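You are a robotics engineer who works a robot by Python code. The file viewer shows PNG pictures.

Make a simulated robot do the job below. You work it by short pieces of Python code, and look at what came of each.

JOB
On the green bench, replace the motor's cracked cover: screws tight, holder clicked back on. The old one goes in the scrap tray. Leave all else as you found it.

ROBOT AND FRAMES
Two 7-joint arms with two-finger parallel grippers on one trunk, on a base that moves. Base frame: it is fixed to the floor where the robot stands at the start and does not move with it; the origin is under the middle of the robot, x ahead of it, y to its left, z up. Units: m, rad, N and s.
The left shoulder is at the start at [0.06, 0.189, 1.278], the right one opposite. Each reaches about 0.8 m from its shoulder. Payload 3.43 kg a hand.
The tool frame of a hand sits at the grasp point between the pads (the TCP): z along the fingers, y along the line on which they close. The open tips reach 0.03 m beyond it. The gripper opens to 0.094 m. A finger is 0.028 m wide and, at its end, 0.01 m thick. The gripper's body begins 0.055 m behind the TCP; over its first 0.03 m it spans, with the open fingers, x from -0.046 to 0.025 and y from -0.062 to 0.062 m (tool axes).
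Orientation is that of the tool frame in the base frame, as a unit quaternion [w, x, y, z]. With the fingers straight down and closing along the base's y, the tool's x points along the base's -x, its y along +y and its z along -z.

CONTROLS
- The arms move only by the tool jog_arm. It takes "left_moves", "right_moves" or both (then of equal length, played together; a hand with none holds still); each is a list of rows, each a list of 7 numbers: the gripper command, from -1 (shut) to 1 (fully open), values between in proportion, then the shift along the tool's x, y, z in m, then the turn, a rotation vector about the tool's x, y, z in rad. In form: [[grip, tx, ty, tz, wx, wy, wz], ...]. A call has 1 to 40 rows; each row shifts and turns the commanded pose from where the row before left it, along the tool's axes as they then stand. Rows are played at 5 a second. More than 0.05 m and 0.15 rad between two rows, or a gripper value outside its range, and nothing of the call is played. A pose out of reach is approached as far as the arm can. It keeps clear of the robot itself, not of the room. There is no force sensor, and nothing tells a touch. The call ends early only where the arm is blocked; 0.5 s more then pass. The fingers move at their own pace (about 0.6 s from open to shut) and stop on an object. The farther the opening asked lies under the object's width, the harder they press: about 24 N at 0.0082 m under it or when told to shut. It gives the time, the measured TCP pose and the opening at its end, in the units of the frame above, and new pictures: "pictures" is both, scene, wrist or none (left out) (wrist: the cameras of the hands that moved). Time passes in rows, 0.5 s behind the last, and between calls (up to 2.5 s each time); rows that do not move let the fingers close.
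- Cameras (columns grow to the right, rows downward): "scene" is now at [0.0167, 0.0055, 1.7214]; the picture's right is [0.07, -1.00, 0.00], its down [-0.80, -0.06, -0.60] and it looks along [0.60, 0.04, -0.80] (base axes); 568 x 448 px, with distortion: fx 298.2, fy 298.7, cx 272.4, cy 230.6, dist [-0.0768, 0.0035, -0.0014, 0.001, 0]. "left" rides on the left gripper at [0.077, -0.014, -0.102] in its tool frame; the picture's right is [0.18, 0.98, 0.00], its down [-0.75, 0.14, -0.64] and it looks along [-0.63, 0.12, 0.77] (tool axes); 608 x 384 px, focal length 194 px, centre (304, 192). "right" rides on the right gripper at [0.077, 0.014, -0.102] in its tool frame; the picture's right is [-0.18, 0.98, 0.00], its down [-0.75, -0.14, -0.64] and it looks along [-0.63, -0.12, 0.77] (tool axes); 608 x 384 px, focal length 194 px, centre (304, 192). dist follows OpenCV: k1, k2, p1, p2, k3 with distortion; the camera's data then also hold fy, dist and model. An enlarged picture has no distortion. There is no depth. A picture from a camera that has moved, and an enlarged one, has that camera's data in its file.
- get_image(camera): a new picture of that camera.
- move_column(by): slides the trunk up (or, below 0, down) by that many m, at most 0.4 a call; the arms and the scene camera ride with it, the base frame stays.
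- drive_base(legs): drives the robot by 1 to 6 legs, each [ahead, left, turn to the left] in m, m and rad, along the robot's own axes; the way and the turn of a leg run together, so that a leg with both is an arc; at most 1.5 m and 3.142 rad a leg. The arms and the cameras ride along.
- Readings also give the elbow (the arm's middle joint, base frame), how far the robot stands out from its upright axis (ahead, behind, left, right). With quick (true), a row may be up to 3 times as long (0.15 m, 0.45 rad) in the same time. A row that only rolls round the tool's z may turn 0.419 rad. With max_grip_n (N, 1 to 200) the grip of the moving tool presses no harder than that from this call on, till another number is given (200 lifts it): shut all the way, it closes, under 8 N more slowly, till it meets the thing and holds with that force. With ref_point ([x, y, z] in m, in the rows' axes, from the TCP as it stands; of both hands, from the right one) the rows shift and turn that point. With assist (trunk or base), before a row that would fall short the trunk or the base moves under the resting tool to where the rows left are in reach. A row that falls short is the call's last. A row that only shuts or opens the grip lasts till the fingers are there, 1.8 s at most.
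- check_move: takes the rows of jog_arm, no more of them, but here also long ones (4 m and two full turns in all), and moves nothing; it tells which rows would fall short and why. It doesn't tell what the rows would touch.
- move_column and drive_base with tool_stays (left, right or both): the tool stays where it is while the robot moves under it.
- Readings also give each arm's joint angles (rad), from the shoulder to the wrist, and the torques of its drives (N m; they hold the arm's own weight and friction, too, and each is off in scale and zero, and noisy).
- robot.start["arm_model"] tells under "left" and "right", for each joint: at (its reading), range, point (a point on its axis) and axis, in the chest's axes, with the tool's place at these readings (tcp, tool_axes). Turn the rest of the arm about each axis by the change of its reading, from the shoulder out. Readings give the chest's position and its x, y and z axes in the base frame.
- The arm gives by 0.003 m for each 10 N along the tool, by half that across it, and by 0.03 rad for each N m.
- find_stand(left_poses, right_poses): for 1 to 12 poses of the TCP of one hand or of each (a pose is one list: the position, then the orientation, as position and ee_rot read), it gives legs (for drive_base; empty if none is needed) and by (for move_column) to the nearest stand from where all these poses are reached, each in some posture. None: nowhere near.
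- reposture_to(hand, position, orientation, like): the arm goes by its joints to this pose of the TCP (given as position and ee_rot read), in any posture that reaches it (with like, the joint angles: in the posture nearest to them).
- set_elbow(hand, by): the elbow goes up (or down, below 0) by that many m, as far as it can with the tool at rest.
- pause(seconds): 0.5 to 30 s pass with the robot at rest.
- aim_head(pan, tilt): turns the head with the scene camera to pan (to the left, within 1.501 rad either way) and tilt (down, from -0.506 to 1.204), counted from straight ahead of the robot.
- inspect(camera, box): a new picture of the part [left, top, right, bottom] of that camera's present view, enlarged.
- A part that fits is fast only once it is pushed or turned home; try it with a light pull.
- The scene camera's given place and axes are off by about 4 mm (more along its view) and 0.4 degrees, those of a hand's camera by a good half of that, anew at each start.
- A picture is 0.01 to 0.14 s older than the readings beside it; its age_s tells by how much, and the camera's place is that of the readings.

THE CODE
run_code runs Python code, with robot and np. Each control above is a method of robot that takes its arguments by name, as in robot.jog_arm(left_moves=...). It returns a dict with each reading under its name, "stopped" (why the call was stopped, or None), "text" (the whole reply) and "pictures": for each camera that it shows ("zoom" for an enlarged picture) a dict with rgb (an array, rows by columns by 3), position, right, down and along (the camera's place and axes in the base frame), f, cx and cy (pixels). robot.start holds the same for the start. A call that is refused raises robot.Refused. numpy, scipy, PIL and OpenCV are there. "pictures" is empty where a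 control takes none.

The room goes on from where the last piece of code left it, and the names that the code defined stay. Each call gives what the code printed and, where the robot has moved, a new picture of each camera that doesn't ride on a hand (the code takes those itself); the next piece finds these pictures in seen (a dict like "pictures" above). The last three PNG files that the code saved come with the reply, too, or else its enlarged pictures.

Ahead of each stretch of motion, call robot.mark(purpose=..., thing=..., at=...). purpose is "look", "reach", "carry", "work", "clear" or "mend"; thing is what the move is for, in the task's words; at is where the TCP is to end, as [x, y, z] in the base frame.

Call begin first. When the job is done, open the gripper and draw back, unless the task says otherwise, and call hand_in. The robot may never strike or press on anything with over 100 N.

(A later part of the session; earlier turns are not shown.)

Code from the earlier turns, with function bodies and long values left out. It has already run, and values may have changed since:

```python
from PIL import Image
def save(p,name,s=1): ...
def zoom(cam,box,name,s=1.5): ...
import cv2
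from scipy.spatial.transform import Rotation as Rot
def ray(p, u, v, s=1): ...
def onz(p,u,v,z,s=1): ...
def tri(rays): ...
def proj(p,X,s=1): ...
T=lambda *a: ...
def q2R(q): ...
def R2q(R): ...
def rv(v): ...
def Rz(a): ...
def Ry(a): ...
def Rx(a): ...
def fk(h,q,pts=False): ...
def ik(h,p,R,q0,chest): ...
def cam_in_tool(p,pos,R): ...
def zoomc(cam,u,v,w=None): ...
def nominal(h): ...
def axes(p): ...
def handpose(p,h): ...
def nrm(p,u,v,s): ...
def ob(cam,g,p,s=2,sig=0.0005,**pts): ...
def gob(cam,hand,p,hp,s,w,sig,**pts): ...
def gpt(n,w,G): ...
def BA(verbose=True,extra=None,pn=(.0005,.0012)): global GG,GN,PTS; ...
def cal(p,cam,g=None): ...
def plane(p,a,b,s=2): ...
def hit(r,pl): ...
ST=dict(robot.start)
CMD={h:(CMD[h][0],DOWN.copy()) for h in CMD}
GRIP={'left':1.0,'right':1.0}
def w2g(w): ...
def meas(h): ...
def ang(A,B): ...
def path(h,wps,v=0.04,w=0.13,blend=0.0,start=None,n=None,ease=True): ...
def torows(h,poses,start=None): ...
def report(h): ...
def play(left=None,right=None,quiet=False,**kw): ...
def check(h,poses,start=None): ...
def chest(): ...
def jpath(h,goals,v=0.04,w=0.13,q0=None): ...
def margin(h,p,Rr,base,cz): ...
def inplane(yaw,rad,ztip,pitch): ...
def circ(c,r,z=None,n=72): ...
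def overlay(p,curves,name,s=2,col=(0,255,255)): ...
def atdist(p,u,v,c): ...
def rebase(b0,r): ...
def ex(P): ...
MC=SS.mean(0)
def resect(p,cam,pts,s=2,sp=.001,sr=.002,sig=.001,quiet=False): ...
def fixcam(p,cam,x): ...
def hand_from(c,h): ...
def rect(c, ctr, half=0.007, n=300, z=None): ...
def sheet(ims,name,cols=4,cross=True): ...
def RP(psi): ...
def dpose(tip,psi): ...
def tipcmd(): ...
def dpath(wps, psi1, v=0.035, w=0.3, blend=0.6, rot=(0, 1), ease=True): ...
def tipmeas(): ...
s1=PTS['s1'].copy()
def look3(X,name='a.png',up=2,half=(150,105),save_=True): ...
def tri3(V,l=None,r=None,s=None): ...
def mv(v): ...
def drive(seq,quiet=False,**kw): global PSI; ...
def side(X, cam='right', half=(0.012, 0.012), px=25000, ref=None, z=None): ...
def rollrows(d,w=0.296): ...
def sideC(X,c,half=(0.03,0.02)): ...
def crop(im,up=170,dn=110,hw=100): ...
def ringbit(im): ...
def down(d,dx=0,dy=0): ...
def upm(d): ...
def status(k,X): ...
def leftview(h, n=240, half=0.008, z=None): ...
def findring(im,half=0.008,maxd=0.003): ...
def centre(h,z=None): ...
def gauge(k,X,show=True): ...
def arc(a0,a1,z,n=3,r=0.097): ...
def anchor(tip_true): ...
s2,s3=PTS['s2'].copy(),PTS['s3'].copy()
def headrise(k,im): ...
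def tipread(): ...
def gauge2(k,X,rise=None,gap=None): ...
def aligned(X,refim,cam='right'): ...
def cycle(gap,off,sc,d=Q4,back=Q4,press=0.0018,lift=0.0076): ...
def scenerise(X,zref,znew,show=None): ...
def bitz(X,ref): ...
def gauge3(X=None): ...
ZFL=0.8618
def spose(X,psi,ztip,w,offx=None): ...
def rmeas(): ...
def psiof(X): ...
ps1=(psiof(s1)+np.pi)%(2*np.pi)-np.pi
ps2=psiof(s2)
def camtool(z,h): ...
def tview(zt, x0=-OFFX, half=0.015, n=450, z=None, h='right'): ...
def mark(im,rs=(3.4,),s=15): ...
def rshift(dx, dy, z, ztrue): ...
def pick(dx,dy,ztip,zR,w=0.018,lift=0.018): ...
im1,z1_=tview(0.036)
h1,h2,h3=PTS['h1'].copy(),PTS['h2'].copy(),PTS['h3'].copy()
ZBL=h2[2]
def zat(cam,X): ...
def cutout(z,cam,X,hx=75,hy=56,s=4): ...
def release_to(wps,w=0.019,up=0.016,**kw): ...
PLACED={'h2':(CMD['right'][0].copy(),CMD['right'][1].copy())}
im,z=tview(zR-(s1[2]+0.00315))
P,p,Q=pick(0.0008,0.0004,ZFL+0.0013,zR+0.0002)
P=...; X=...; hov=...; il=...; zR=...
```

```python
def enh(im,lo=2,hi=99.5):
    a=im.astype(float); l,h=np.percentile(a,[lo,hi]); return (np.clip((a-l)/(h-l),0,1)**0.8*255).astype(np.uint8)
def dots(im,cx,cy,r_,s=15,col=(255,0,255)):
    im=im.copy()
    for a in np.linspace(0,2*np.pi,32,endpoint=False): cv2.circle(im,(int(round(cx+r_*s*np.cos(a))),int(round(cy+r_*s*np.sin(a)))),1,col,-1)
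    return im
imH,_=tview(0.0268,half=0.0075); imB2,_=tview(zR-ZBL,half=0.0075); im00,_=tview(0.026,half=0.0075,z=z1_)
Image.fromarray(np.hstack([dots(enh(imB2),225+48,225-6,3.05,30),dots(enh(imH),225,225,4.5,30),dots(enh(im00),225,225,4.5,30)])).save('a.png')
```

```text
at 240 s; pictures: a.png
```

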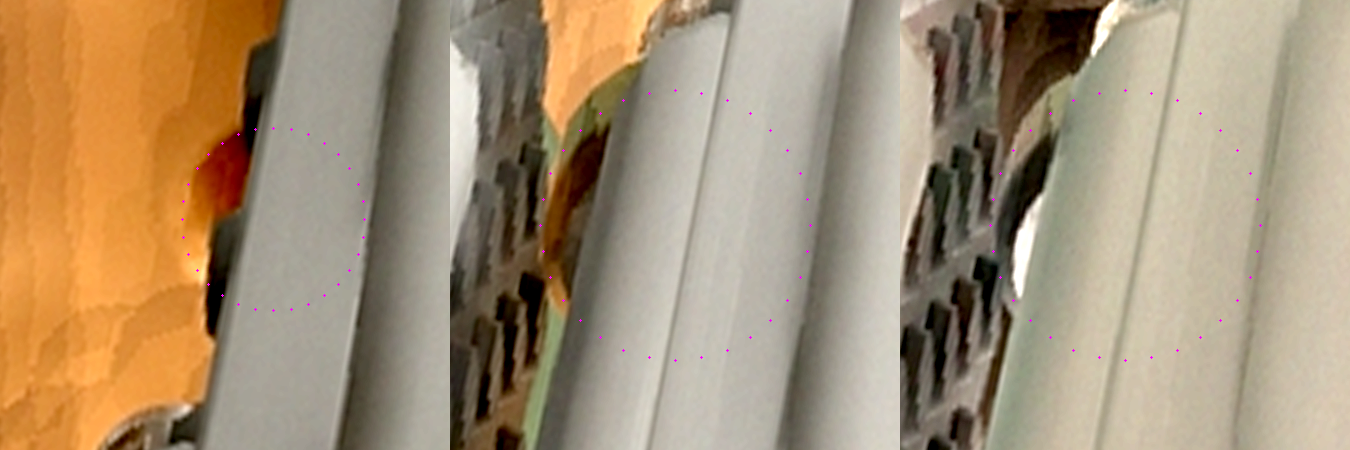

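```python
def mouth(dx,dy,zplane,zR,X,ztipgap=0.0066,rad=3.05,left=True):
    p,Q=rshift(dx,dy,zplane+0.03+ztipgap,zR)
    play(right=[(p+[0,0,0.007],Q,-1.0),(p+[0,0,0.002],Q,-1.0),(p,Q,-1.0)])
    zR=rmeas()[2]; imB,_=tview(zR-zplane,half=0.0075); print(zR); ims=[dots(enh(imB),225,225,rad,30)]
    if left: ims.append(cutout(zat('left',X),'left',X)[1])
    Image.fromarray(np.hstack(ims)).save('a.png'); return zR
zR=mouth(0.0003,0.00155,ZBL,0.888,h1+[0,0,0.004],left=False)
```

```text
right pos [0.5825 0.1274 0.8758] err mm [1.5 0.1 1.8] rot err mrad [-4.6  7.2 -1.2] w 0.0081 q [-0.951, 1.107, 0.565, 0.969, 0.009, 0.508, 1.379] tq [0.59, -17.27, -9.53, -3.39, -0.04, -0.14, -0.03]
t 241.2 chest [0.2595, -0.0547, 1.2809]
0.8750730703356784
at 241 s; pictures: scene, a.png
```

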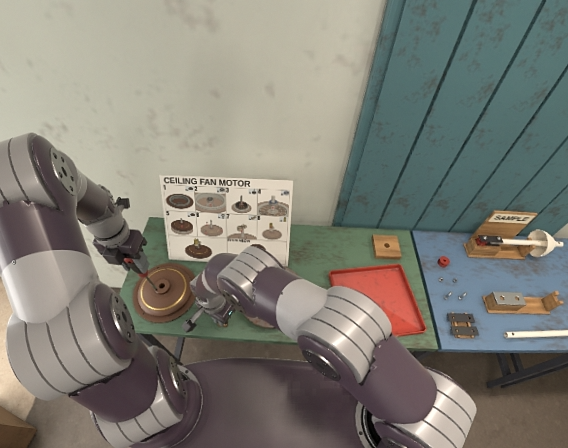

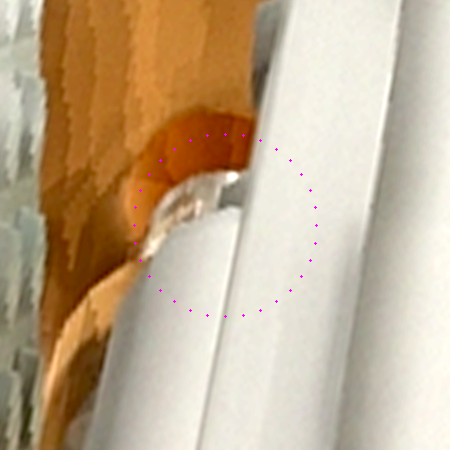

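```python
def seat(dx,dy,zTCP,zR):
    p,Q=rshift(dx,dy,zTCP,zR); z0=CMD['right'][0][2]-p[2]
    play(right=[(p+[0,0,z0*0.9],Q,-1.0),(p+[0,0,z0*0.4],Q,-1.0),(p,Q,-1.0)]); zR=rmeas()[2]; print(zR)
    imH,_=tview(0.0268,half=0.0075); Image.fromarray(dots(enh(imH),225,225,4.5,30)).save('a.png'); return zR
zR=seat(0.0007,-0.0002,ZBL+0.0312,0.8749)
```

```text
right pos [0.5812 0.1268 0.8682] err mm [ 0.9 -0.7  0.4] rot err mrad [-3.9  0.9  0.7] w 0.0081 q [-0.955, 1.127, 0.562, 0.955, -0.003, 0.499, 1.396] tq [0.07, -17.2, -9.02, -3.05, -0.11, 0.01, 0.02]
t 242.1 chest [0.2595, -0.0546, 1.2809]
0.8672863821087682
at 242 s; pictures: scene, a.png
```

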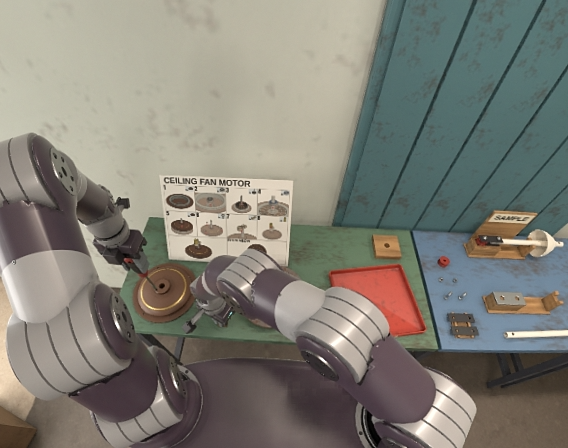

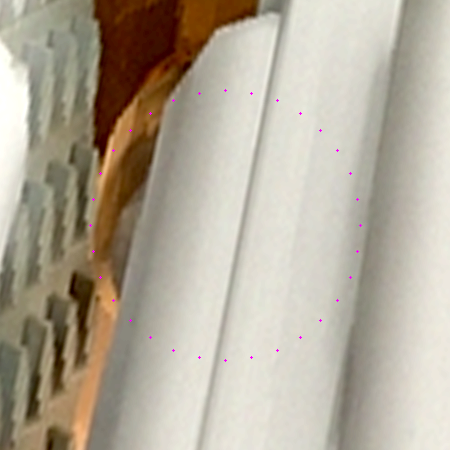

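```python
PLACED['h1']=(CMD['right'][0].copy(),CMD['right'][1].copy())
hov=spose(s2,ps2,ZFL+0.018,0.022)
robot.mark(purpose='reach',thing='screw',at=list(hov[0]))
P=release_to([(np.array([0.61,0.122,0.92]),RP(np.radians(-45)),w2g(.022)),(hov[0]+[-0.008,0.006,0.018],RP(np.radians(-113)),None),hov],blend=0.8,v=0.035,w=0.14)
txt=robot.check_move(right_moves=torows('right',P))['text']; print(txt)
if 'every row' in txt:
    r=play(right=P)
    zR=rmeas()[2]; im,z=tview(zR-(s2[2]+0.00315)); print(zR); cl,il=cutout(zat('left',h1),'left',(h1+h2)/2,hx=110,hy=82,s=3)
    Image.fromarray(np.hstack([mark(im),il])).save('a.png')
```

```text
every row is in reach
right pos [0.7262 0.0691 0.91  ] err mm [ 0.9 -0.6  0.2] rot err mrad [-2.7  0.7  0.3] w 0.0221 q [-0.658, 1.222, 0.386, 0.799, -0.005, 0.735, 2.747] tq [-0.23, -18.32, -10.03, -3.86, -0.14, -0.01, -0.01]
t 246.6 chest [0.2602, -0.0549, 1.2809]
0.909720908672624
at 247 s; pictures: scene, a.png
```

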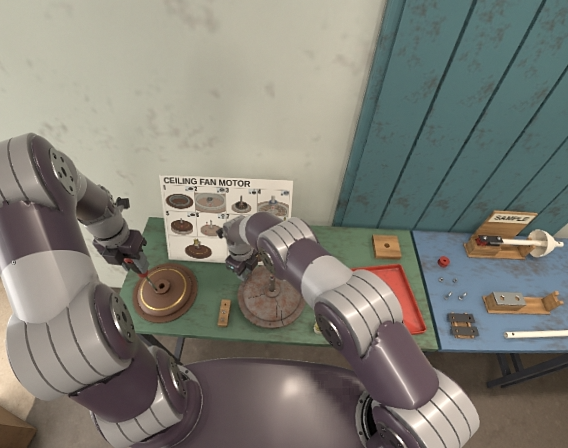

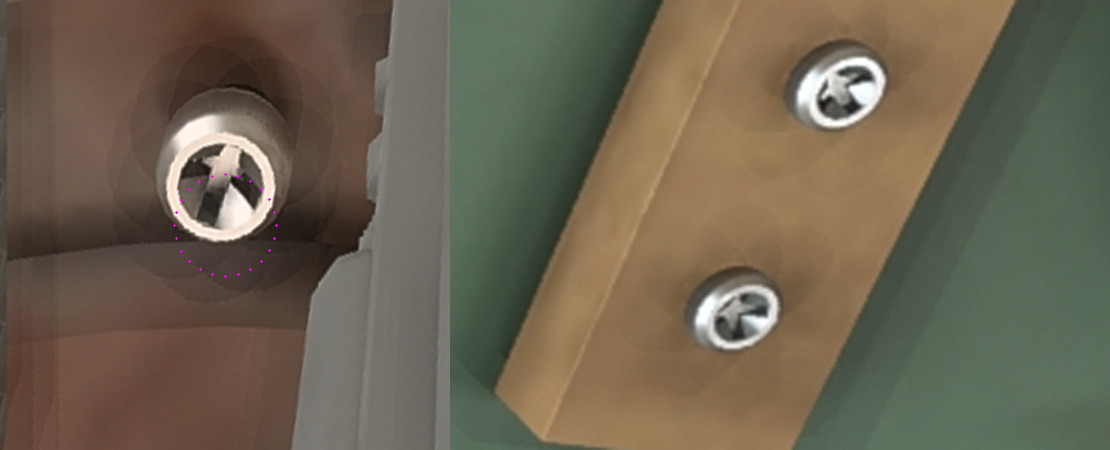

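```python
P,p,Q=pick(0.0023,-0.0003,ZFL+0.0013,zR)
r=play(right=P)
if 0.007<ST['right_width']<0.0095:
    hov=spose(h3,np.radians(-115),ZBL+0.0205,-1,0.0075)
    robot.mark(purpose='carry',thing='screw',at=list(hov[0]-[0,0,0.02]))
    P=[(p+[0,0,dz],Q,-1.0) for dz in (0.003,0.009,0.018)]
    P+=path('right',[(p+[-0.008,0.008,0.026],Q,None),(hov[0]+[0.01,-0.006,0.02],hov[1],None),hov],start=(P[-1][0],Q),blend=0.8,v=0.035)
    r=play(right=P)
    zR=rmeas()[2]; imB,_=tview(zR-ZBL,half=0.0075); print(zR); imH,_=tview(0.0268,half=0.0075)
    Image.fromarray(np.hstack([dots(enh(imB),225,225,3.05,30),dots(enh(imH),225,225,4.5,30)])).save('a.png')
```

```text
right pos [0.7252 0.0717 0.8923] err mm [-0.9 -0.1 -0.9] rot err mrad [3.5 2.  0.3] w 0.0078 q [-0.658, 1.295, 0.361, 0.747, 0.005, 0.737, 2.738] tq [0.25, -17.32, -10.15, -4.23, -0.04, 0.1, -0.03]
t 248.0 chest [0.2601, -0.0549, 1.2809]
right pos [0.6408 0.129  0.8886] err mm [ 0.2 -0.9  0.6] rot err mrad [-1.1  1.7 -2.8] w 0.0078 q [-0.86, 1.21, 0.44, 0.846, -0.002, 0.648, 2.873] tq [0.05, -17.31, -10.18, -4.14, 0.03, 0.08, -0.03]
t 250.1 chest [0.2599, -0.0546, 1.2809]
0.8881987923817443
at 250 s; pictures: scene, a.png
```

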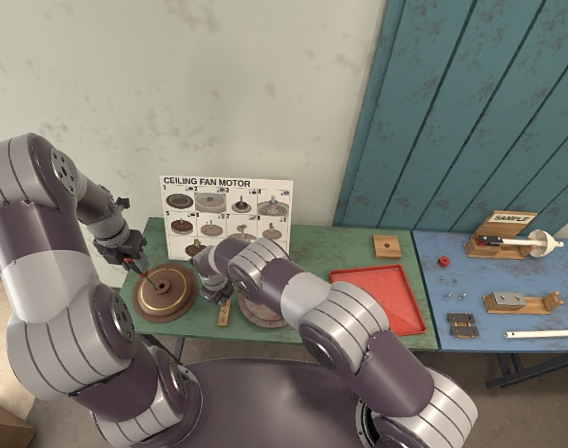

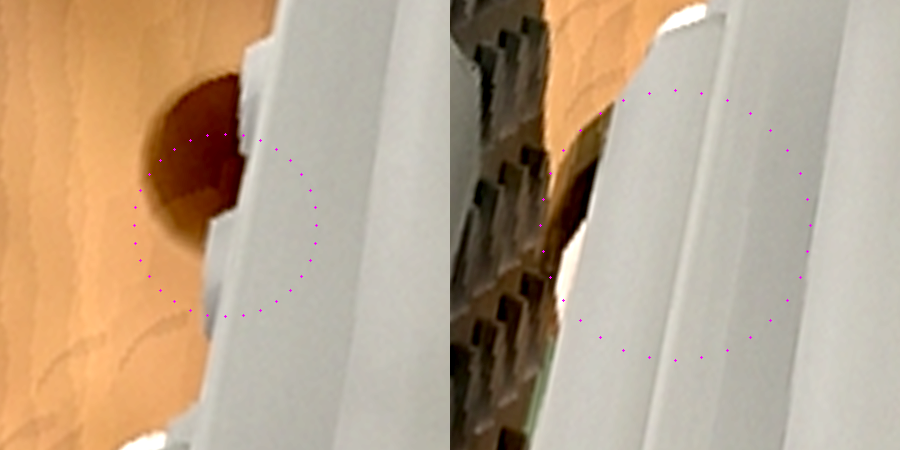

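```python
zR=mouth(0.0021,0.00025,ZBL,0.8882,h3+[0,0,0.004],ztipgap=0.006,left=False)
```

```text
right pos [0.6414 0.1313 0.8729] err mm [-0.3 -0.3 -0.3] rot err mrad [-1.1  1.7 -2.8] w 0.0078 q [-0.86, 1.276, 0.415, 0.798, -0.002, 0.654, 2.875] tq [0.15, -17.9, -10.3, -4.2, -0.05, 0.05, -0.04]
t 251.2 chest [0.2597, -0.0547, 1.2809]
0.8726423437275548
at 251 s; pictures: scene, a.png
```

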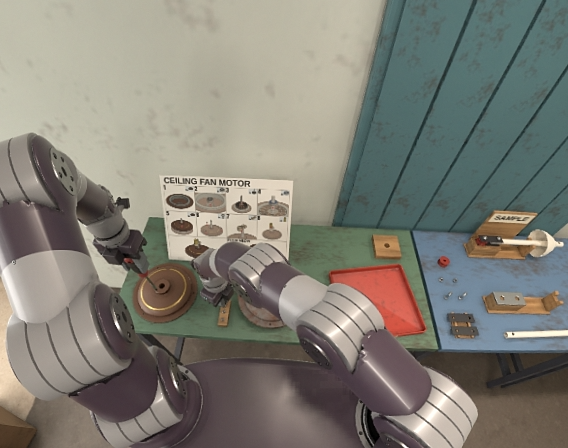

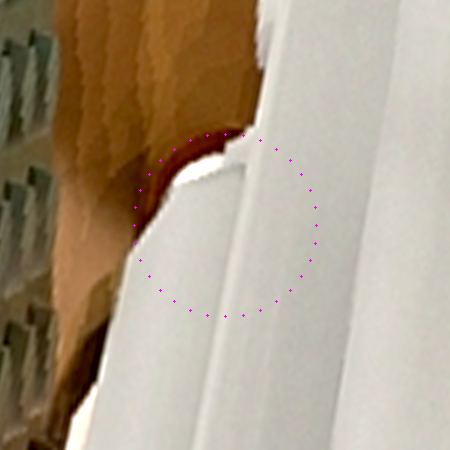

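```python
zR=seat(0.0001,0.0,ZBL+0.031,0.8729)
if zR<ZBL+0.0325:
    PLACED['h3']=(CMD['right'][0].copy(),CMD['right'][1].copy())
    RC=RP(np.radians(-70)); pC=np.array([MC[0],MC[1],0.8897+0.03])
    robot.mark(purpose='reach',thing='cracked cover',at=list(pC))
    P=release_to([(np.array([0.643,0.12,0.95]),RP(np.radians(-108)),w2g(.035)),(np.array([0.655,0.07,1.035]),RP(np.radians(-88)),w2g(.06)),(pC+[0,0.004,0.118],RC,w2g(.072)),(pC+[0,0,0.05],RC,w2g(.072))],blend=0.7,v=0.035,w=0.14)
    for p,Q,g in P: print(p,(Q.T@(np.array([MC[0],MC[1],0.983])-p)).round(3),round((g+1)*47))
    print(robot.check_move(right_moves=torows('right',P))['text'])
```

```text
right pos [0.6415 0.1309 0.8678] err mm [-0.2 -0.8 -1. ] rot err mrad [-1.1  1.7 -2.8] w 0.0078 q [-0.86, 1.292, 0.412, 0.787, -0.002, 0.653, 2.873] tq [0.18, -17.93, -9.68, -3.91, -0.05, -0.01, 0.0]
t 252.1 chest [0.2598, -0.0546, 1.2809]
0.8672672218168156
[0.6417 0.1317 0.8688] [-0.125  0.094 -0.114] 94
[0.6417 0.1317 0.8738] [-0.125  0.094 -0.109] 94
[0.6417 0.1317 0.8848] [-0.125  0.094 -0.098] 94
[0.642  0.1289 0.9008] [-0.125  0.089 -0.082] 80
[0.6427 0.1229 0.9326] [-0.125  0.079 -0.05 ] 51
[0.6449 0.1122 0.9625] [-0.121  0.063 -0.02 ] 39
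[0.6487 0.0962 0.9904] [-0.112  0.042  0.007] 47
[0.6526 0.0798 1.0179] [-0.1    0.025  0.035] 55
[0.6578 0.057  1.0341] [-0.079  0.01   0.051] 62
[0.6645 0.0265 1.0363] [-0.049  0.     0.053] 66
[ 0.671  -0.0034  1.0358] [-0.018 -0.002  0.053] 70
[ 0.674  -0.0181  1.018 ] [-0.003 -0.001  0.035] 72
[ 0.6741 -0.0203  0.9859] [-0.001 -0.     0.003] 72
[ 0.6741 -0.0213  0.9697] [ 0.     0.    -0.013] 72
every row is in reach
at 252 s; pictures: scene, a.png
```

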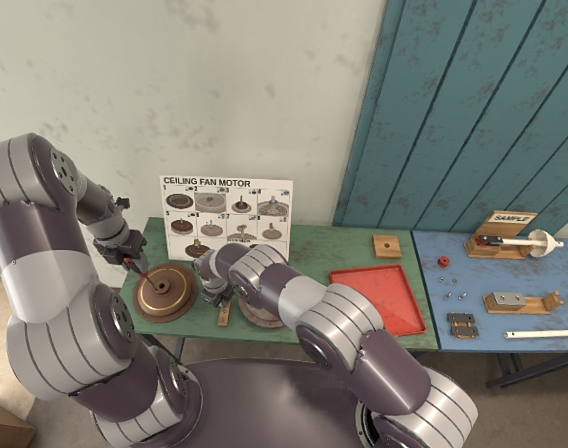

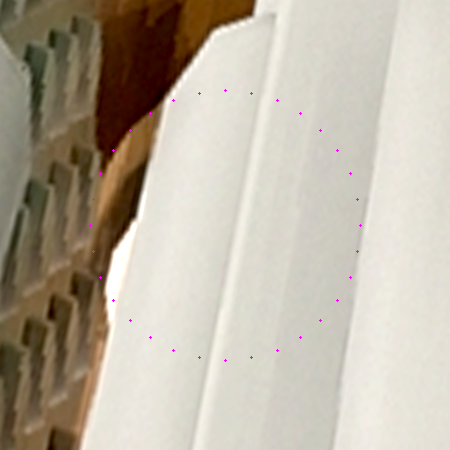

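```python
def release_to(wps,op=0.019,up=0.016,**kw):
    p,Q=CMD['right']; g=w2g(op); GRIP['right']=g
    return [(p,Q,g),(p+[0,0,0.005],Q,g),(p+[0,0,up],Q,g)]+path('right',wps,start=(p+[0,0,up],Q),**kw)
RC=RP(np.radians(-72))
P=release_to([(np.array([0.643,0.115,0.945]),RP(np.radians(-98)),w2g(.045)),(np.array([0.657,0.04,0.962]),RP(np.radians(-75)),w2g(.072)),(pC+[0,0,0.034],RC,w2g(.072))],blend=0.7,v=0.035,w=0.14)
for p,Q,g in P: print(p,(Q.T@(np.array([MC[0],MC[1],0.983])-p)).round(3),round((g+1)*47))
txt=robot.check_move(right_moves=torows('right',P))['text']; print(txt)
if 'every row' in txt:
    r=play(right=P); zR=rmeas()[2]; print(zR)
    z=zoomc('right',304,150,w=200); im,_=tview(zR-0.897,x0=0,half=0.04,n=480,z=z); cl,il=cutout(zat('left',h2),'left',h2,hx=160,hy=120,s=2)
    Image.fromarray(np.hstack([dots(im,240,240,25,6)[15:-15],cv2.resize(z['rgb'],(712,450)),il])).save('a.png')
```

```text
[0.6417 0.1317 0.8688] [-0.125  0.094 -0.114] 19
[0.6417 0.1317 0.8738] [-0.125  0.094 -0.109] 19
[0.6417 0.1317 0.8848] [-0.125  0.094 -0.098] 19
[0.642  0.1279 0.8986] [-0.128  0.084 -0.084] 25
[0.6426 0.1202 0.9262] [-0.13   0.063 -0.057] 37
[0.6448 0.1058 0.9456] [-0.124  0.041 -0.037] 48
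[0.6493 0.0814 0.9526] [-0.104  0.021 -0.03 ] 57
[0.6541 0.0559 0.9584] [-0.079  0.006 -0.025] 66
[0.6606 0.0274 0.9599] [-0.051 -0.    -0.023] 72
[ 0.6696 -0.005   0.9559] [-0.017 -0.    -0.027] 72
[ 0.6741 -0.0213  0.9537] [ 0.     0.    -0.029] 72
every row is in reach
right pos [ 0.6738 -0.022   0.9568] err mm [-0.3 -0.7  3.1] rot err mrad [-0.4  2.8  1.3] w 0.0721 q [-0.56, 0.742, 0.663, 1.283, 0.002, 0.454, 1.817] tq [-0.24, -14.63, -9.39, -3.3, -0.11, 0.12, 0.0]
t 255.0 chest [0.2599, -0.0553, 1.2809]
0.9560611169704102
at 255 s; pictures: scene, a.png
```

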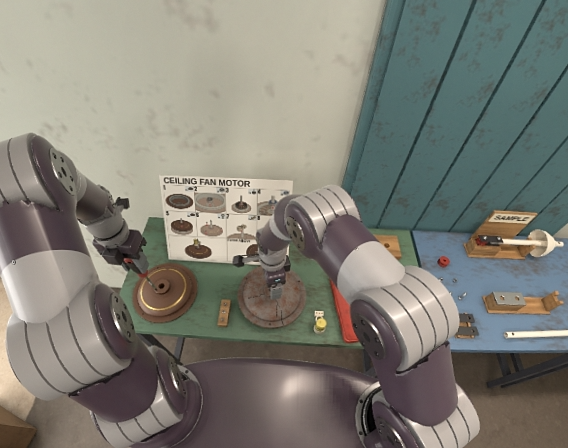

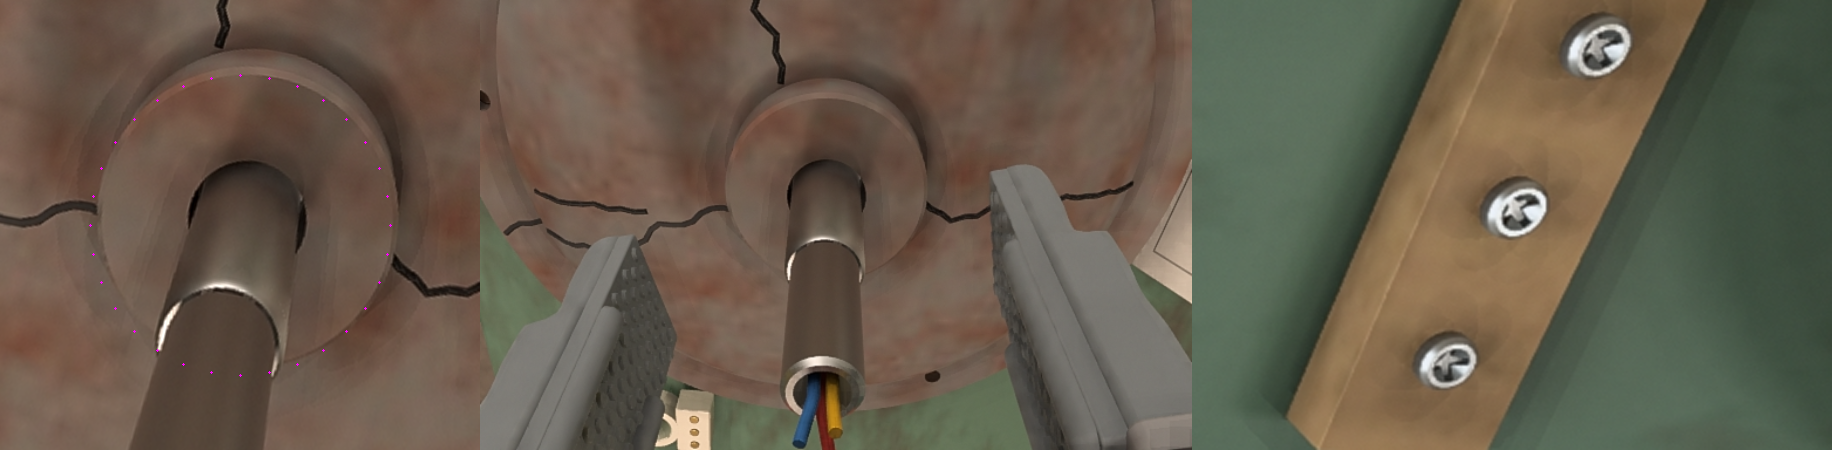

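```python
CMD['right']=(np.array([MC[0],MC[1],zR])-RC[:,0]*0.001-RC[:,1]*0.0013,RC)
pC=np.array([MC[0],MC[1],0.9203]); g=w2g(0.064)
r=play(right=[(pC+[0,0,dz],RC,g) for dz in (0.026,0.015,0.008,0.004,0.0015,0)])
zR=rmeas()[2]; print(zR)
z=zoomc('right',304,175,w=200); zl=zat('left',np.array([MC[0],MC[1],0.92]))
Image.fromarray(np.hstack([z['rgb'],zl['rgb']])).save('a.png')
```

```text
right pos [ 0.677  -0.0186  0.9263] err mm [2.9 2.7 6. ] rot err mrad [ 2.1 -4.  -3.2] w 0.0643 q [-0.562, 0.845, 0.654, 1.208, -0.002, 0.431, 1.822] tq [-0.4, -6.06, -1.78, -0.05, 0.03, -0.23, 0.0]
t 256.5 chest [0.2561, -0.0568, 1.2793]
0.9261366535544793
at 257 s; pictures: scene, a.png
```

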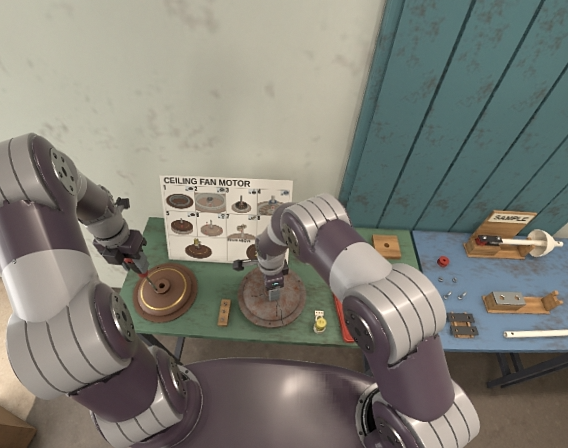

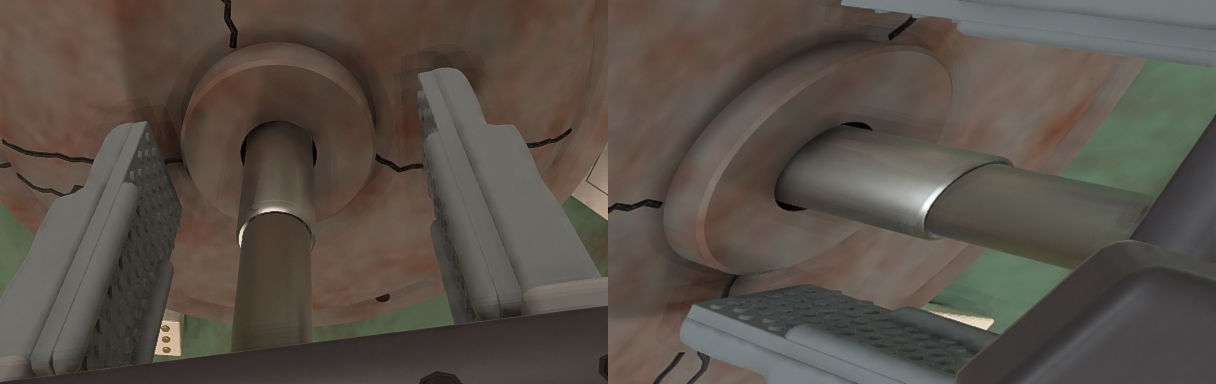

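```python
def tpose(C,psi,th,x0,zK,w):
    Q=RP(psi)@Ry(th); X=np.array([C[0],C[1],zK+(x0+0.014)*np.sin(th)])
    return (X-Q@np.array([x0,0,0.03]),Q,w2g(w) if w>0 else -1.0)
rad=np.radians; psC=rad(-72); TH=rad(32); X0=-0.0098
P=[tpose(MC,psC,0,0,0.897,.064),tpose(MC,psC,rad(2),0,0.902,.064)]+[tpose(MC,psC,rad(t),X0*t/32,zk,.064) for t,zk in ((8,0.902),(15,0.900),(22,0.898),(28,0.8965),(32,0.896))]
print(robot.check_move(right_moves=torows('right',P+[tpose(MC,psC,TH,X0,0.8886,.064)]))['text'])
robot.mark(purpose='mend',thing='cracked cover',at=list(P[-1][0]))
r=play(right=P)
z71=zoomc('right',304,150,w=330); save(z71,'a.png',2)
```

```text
every row is in reach
right pos [ 0.6783 -0.0272  0.9254] err mm [ 1.8  1.3 -3.5] rot err mrad [-1.5  0.2  3.5] w 0.0643 q [-0.284, 0.805, 0.899, 1.018, 0.972, 0.693, 0.688] tq [0.19, -15.22, -8.8, -3.22, 0.2, 0.63, 0.05]
t 258.3 chest [0.2598, -0.0563, 1.28]
at 258 s; pictures: scene, a.png
```

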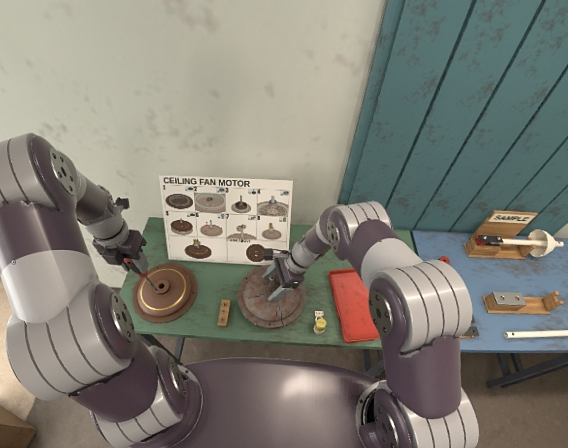

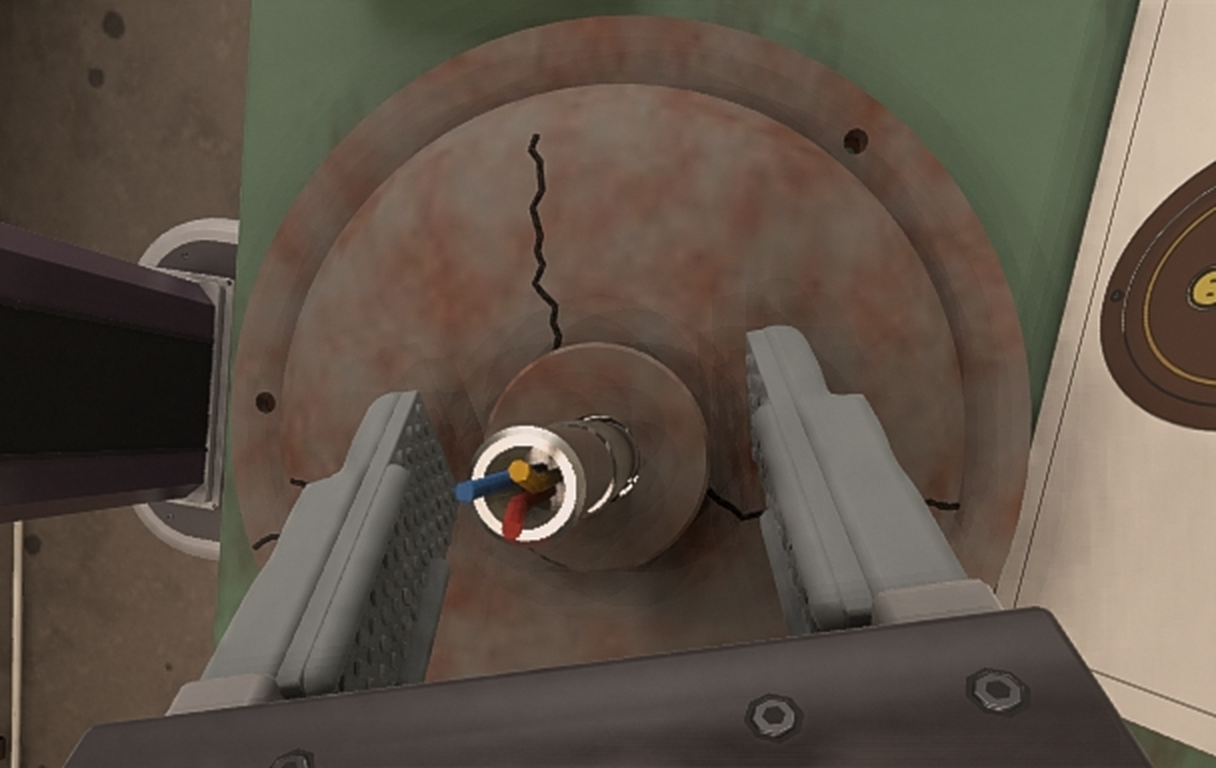

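```python
fl=lambda X:np.array([X[0],X[1],ZFL])
pts=[(fl(s1),(265,402)),(fl(s2),(855,141)),('c3e',(535,135)),('ce',(254,549)),('c2a',(291,481)),(np.array([MC[0],MC[1],0.897]),(595,457))]
x=resect(z71,'right',pts,sig=.002); c71=fixcam(z71,'right',x); hp,hq=hand_from(c71,'right'); print(hp,(hp-CMD['right'][0])*1000,Rot.from_matrix(hq@CMD['right'][1].T).as_rotvec())
print('corner z',(hp+hq@np.array([-.014,0,.03]))[2],'cross',hp+hq@np.array([X0,0,.03])-MC)
overlay(c71,[circ(MC,.025,.897),circ(MC,.105,ZFL),circ(MC,.0066,.9705),circ(s1,.0029,ZFL),circ(s2,.0029,ZFL)],'a.png',s=1.5)
```

```text
resect [-0.5 -1.3  1.  -0.3  0.9 -1.8] rms 0.67
[ 0.6777 -0.0284  0.9271] [ 1.2575  0.0807 -1.7893] [-0.002   0.0009  0.0016]
corner z 0.8942044605759801 cross [0.0012 0.     0.0311]
at 258 s; pictures: a.png
```

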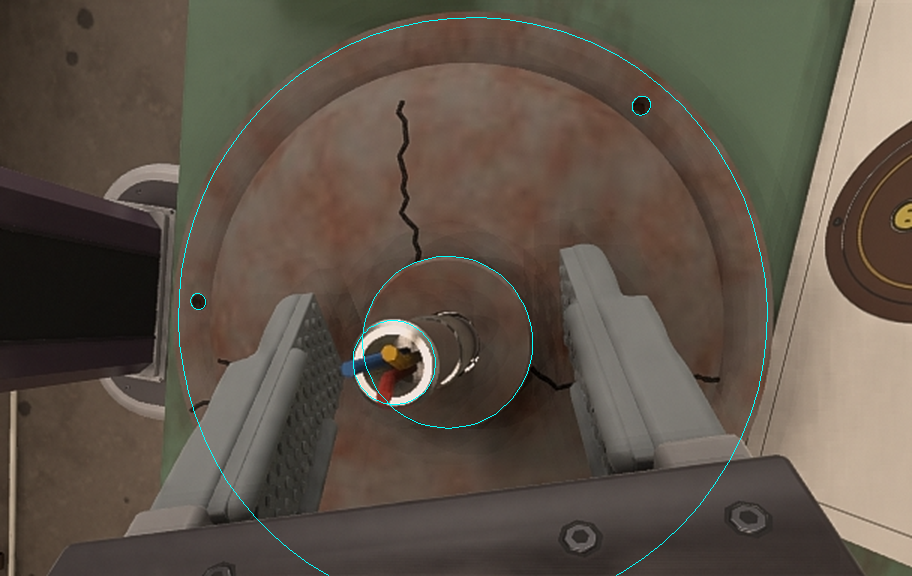

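```python
CMD['right']=(hp-[0,0,0.0005],CMD['right'][1]); p,Q,g=tpose(MC,psC,TH,X0,0.8886,.060)
robot.mark(purpose='reach',thing='cracked cover',at=list(p))
r=play(right=[(p+[0,0,0.002],Q,g),(p,Q,g),(p,Q,-1.0)])
zc0=zoomc('right',304,150,w=330); zl0=zoomc('left',120,90,w=170)
if 0.046<ST['right_width']<0.052:
    robot.mark(purpose='work',thing='cracked cover',at=list(p+[0,0,0.12]))
    r=play(right=[(p+[0,0,dz],Q,-1.0) for dz in (0.002,0.005,0.009,0.014)])
zc1=zoomc('right',304,150,w=330); f=robot.get_image(camera='left')['pictures']['left']; zl1=zoomc('left',*proj(cal(f,'left'),[MC])[0],w=220)
Image.fromarray(np.vstack([np.hstack([zc0['rgb'],zc1['rgb']]),np.hstack([f['rgb'],zl1['rgb']])])).save('a.png')
```

```text
right pos [ 0.6765 -0.0277  0.9207] err mm [ 0.   0.8 -0.8] rot err mrad [-3.1  1.4  4. ] w 0.0483 q [-0.284, 0.82, 0.899, 1.007, 0.977, 0.689, 0.682] tq [0.47, -15.22, -8.89, -2.99, 0.3, 0.5, -0.06]
t 259.8 chest [0.2593, -0.0561, 1.28]
right pos [ 0.677  -0.0287  0.9354] err mm [ 0.5 -0.2 -0.1] rot err mrad [-4.7  2.5  4.4] w 0.0483 q [-0.283, 0.773, 0.899, 1.045, 0.962, 0.696, 0.7] tq [0.13, -15.98, -10.59, -3.76, 0.33, 0.96, 0.06]
t 261.1 chest [0.2597, -0.0561, 1.2799]
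at 261 s; pictures: scene, a.png
```

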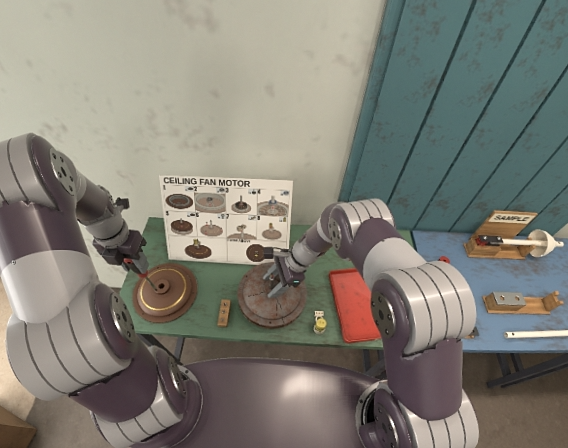

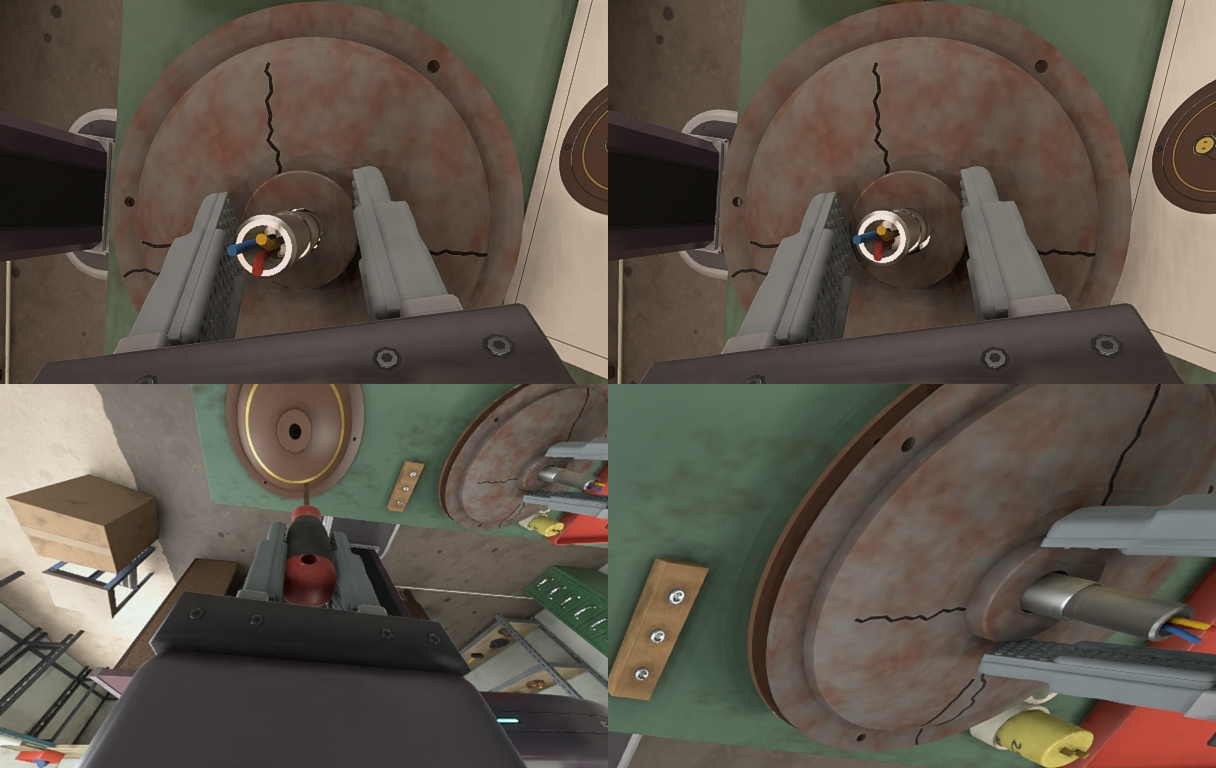

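```python
HP_old=p.copy(); Qold=Q.copy()
P=path('right',[(p+[0,0,0.138],Q,None)],v=0.022)
TC=np.array([0.685,-0.350]); psT=rad(-105)
def cpose(C,psi,zbot,w=-1): return tpose(C,psi,TH,X0,zbot+(0.8886-0.8573),w)
P2=path('right',[cpose(MC[:2]+[0.002,-0.04],rad(-76),1.002),cpose([0.683,-0.27],rad(-98),0.99),cpose(TC,psT,0.90)],start=(P[-1][0],Q),blend=1.0,v=0.04)
txt=robot.check_move(right_moves=torows('right',P+P2+[cpose(TC,psT,0.826)]))['text']; print(txt)
if 'every row' in txt:
    robot.mark(purpose='carry',thing='cracked cover',at=list(cpose(TC,psT,0.826)[0]))
    r=play(right=P)
    f=robot.get_image(camera='left')['pictures']['left']; zl1=zoomc('left',*proj(cal(f,'left'),[MC+[0,0,0.02]])[0],w=220); zc1=zoomc('right',304,150,w=330)
    Image.fromarray(np.hstack([zc1['rgb'],zl1['rgb']])).save('a.png')
```

```text
every row is in reach
right pos [ 0.6765 -0.0287  1.0599] err mm [ 0.  -0.2  0.4] rot err mrad [-1.7  3.4  3.2] w 0.0483 q [-0.283, 0.414, 0.846, 1.271, 0.815, 0.817, 0.904] tq [-0.1, -15.33, -10.99, -4.09, 0.67, 0.73, -0.02]
t 262.8 chest [0.2583, -0.0559, 1.2753]
at 263 s; pictures: scene, a.png
```

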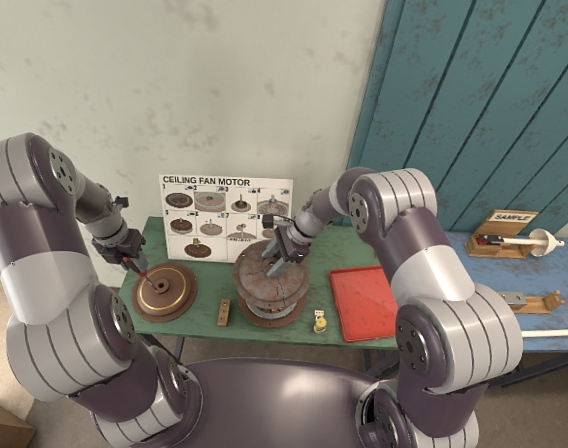

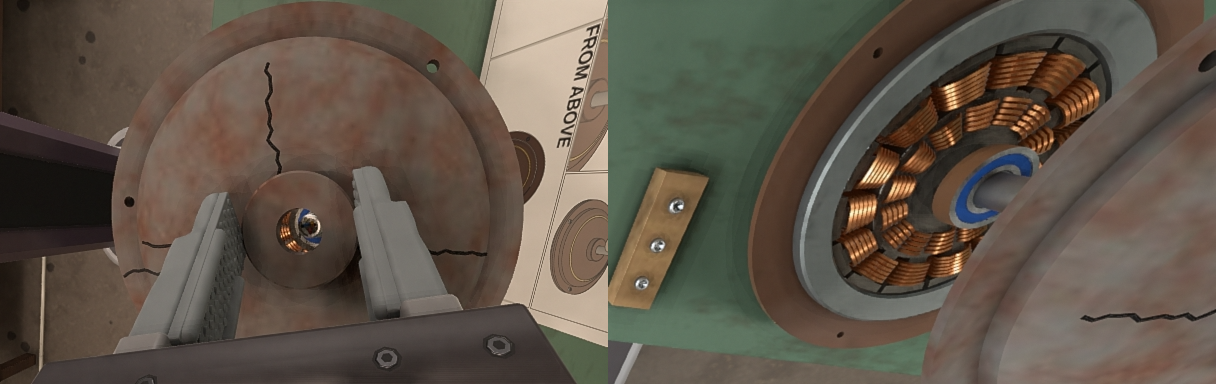

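```python
P2=path('right',[cpose(MC[:2]+[0.002,-0.04],rad(-76),1.002),cpose([0.683,-0.27],rad(-98),0.99),cpose(TC,psT,0.885)],blend=1.0,v=0.04)
r=play(right=P2,pictures='wrist'); R8=r['pictures']['right']
c=cal(R8,'right'); hp,hq=handpose(R8,'right'); cc=hp+hq@np.array([X0,0,.03]); print(cc)
overlay(c,[circ(cc,.107,0.8895),circ(cc,.107,0.826),circ(cc,.107,0.8438)],'a.png',s=2)
z81=zoomc('scene',262,296); save(z81,'b.png',2)
```

```text
right pos [ 0.6855 -0.3554  0.9501] err mm [2.5 1.9 0.9] rot err mrad [-3.   6.9  2.6] w 0.0483 q [0.562, 0.696, 0.902, 1.127, 0.799, 0.778, 0.588] tq [0.03, -15.98, -9.69, -3.05, 0.41, 0.94, 0.0]
t 266.1 chest [0.2587, -0.0591, 1.2764]
[ 0.6868 -0.3476  0.9191]
at 266 s; pictures: scene, a.png, b.png
```

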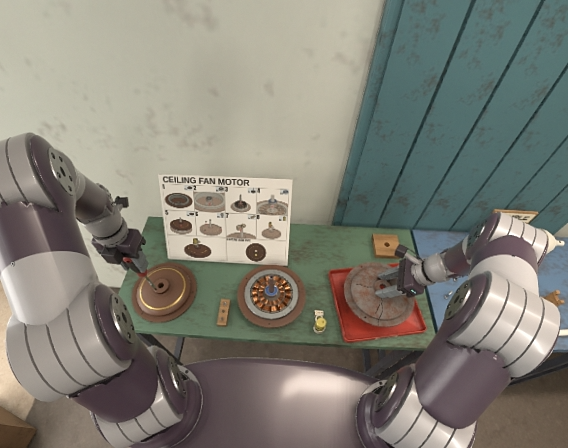

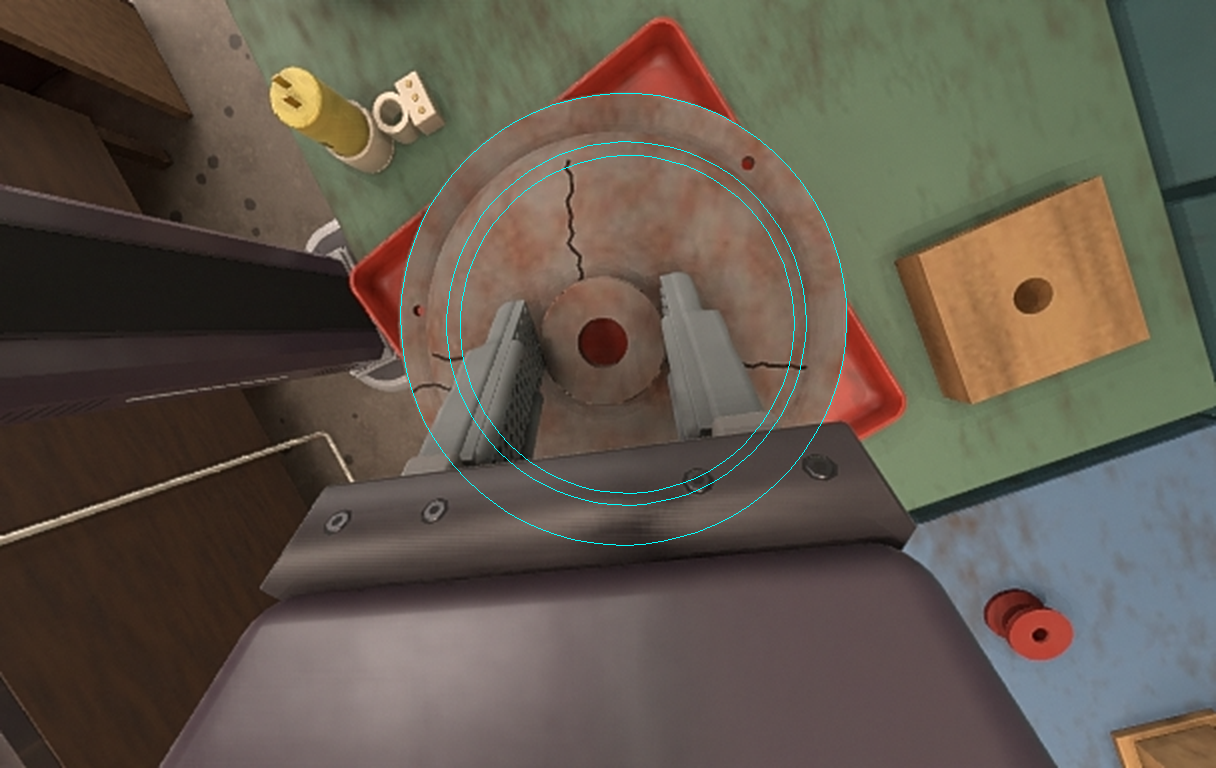

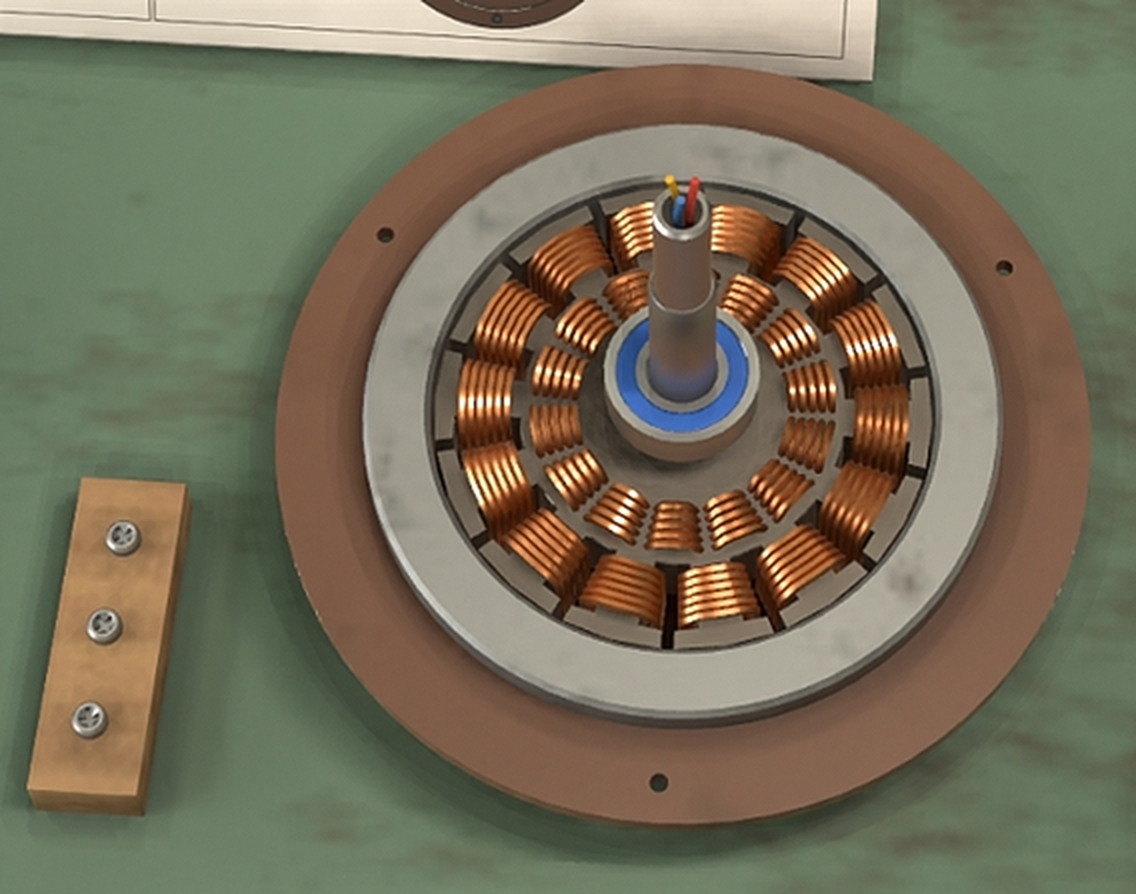

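```python
A_,B_,C_=[onz(c,*uv,0.8438,2) for uv in [(352,280),(904,404),(664,18)]]; tc=(A_+B_)/2; print(A_,B_,C_,tc,np.linalg.norm(A_-C_),np.linalg.norm(B_-C_))
d=np.r_[(tc-cc)[:2],0]; print(d)
p0,Q=CMD['right']; pe=p0+d+[0,0,0.8247-0.8862]
r=play(right=[(pe+[0,0,dz],Q,-1.0) for dz in (0.048,0.028,0.013,0.005,0.0015,0)],pictures='wrist')
zz=zoomc('scene',380,303,w=115); Image.fromarray(np.hstack([zz['rgb'],cv2.resize(r['pictures']['right']['rgb'],(708,zz['rgb'].shape[0]))])).save('a.png')
```

```text
[ 0.5483 -0.2482  0.8438] [ 0.8207 -0.4489  0.8438] [ 0.7759 -0.2054  0.8438] [ 0.6845 -0.3485  0.8438] 0.23161769872130075 0.24758213467716583
[-0.0023 -0.001   0.    ]
right pos [ 0.682  -0.3587  0.8902] err mm [ 1.3 -0.4  2.5] rot err mrad [1.2 4.6 3.5] w 0.0483 q [0.572, 0.906, 0.887, 0.988, 0.836, 0.747, 0.525] tq [0.73, -12.33, -6.64, -2.16, -0.28, 0.09, -0.03]
t 267.6 chest [0.2586, -0.057, 1.2761]
at 268 s; pictures: scene, a.png
```

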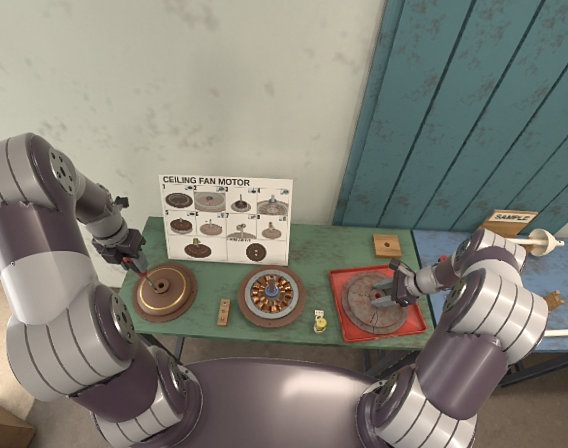

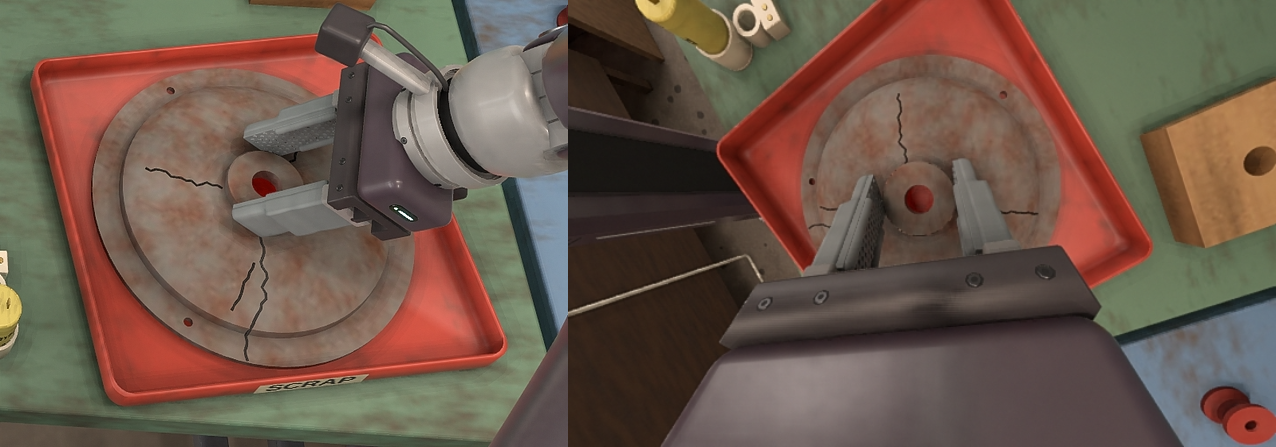

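```python
p0,Q=CMD['right']
robot.mark(purpose='clear',thing='cracked cover',at=list(p0+[-0.005,0.04,0.14]))
P=release_to([(p0+[-0.005,0.04,0.14],Q,None)],op=0.066,up=0.018,v=0.04)
r=play(right=P)
def basemove(leg):
    c0=chest(); a0=np.arctan2(ST['chest axes'][0][1],ST['chest axes'][0][0])
    r=robot.drive_base(legs=[leg]); ST.update(r); c1=chest(); a1=np.arctan2(ST['chest axes'][0][1],ST['chest axes'][0][0]); D=Rz(a1-a0)
    for h in CMD:
        p,Q=CMD[h]; CMD[h]=(D@(p-[c0[0],c0[1],0])+[c1[0],c1[1],0],D@Q)
    print(r['stopped'],c1,a1); report('left'); report('right'); return r
NC=(PTS['nhub'][:2]).copy()
robot.mark(purpose='reach',thing='new cover',at=[NC[0],NC[1],0.886])
r=basemove([0,0.2,0])
```

```text
right pos [ 0.6782 -0.3153  1.028 ] err mm [2.5 3.  0.3] rot err mrad [-1.3  5.7  0.7] w 0.0663 q [0.483, 0.393, 0.915, 1.374, 0.819, 0.782, 0.665] tq [0.13, -12.18, -9.45, -3.25, 0.16, 0.59, 0.06]
t 269.9 chest [0.2587, -0.0573, 1.2759]
None [0.2588 0.1425 1.2758] 0.0001999999973333334
left pos [0.6168 0.5109 1.108 ] err mm [ 2.8  0.7 -1.6] rot err mrad [ -4.   -1.9 -11.1] w 0.0332 q [0.545, 0.204, 0.578, 1.763, 0.005, 0.595, 2.538] tq [-0.61, -15.38, -7.02, -3.65, -0.09, 0.19, -0.16]
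right pos [ 0.6769 -0.1158  1.029 ] err mm [1.4 3.2 1.3] rot err mrad [-0.2  4.2  1.7] w 0.0663 q [0.483, 0.393, 0.915, 1.375, 0.817, 0.785, 0.663] tq [0.34, -12.49, -9.19, -2.89, 0.2, 0.5, 0.01]
at 272 s; pictures: scene
```

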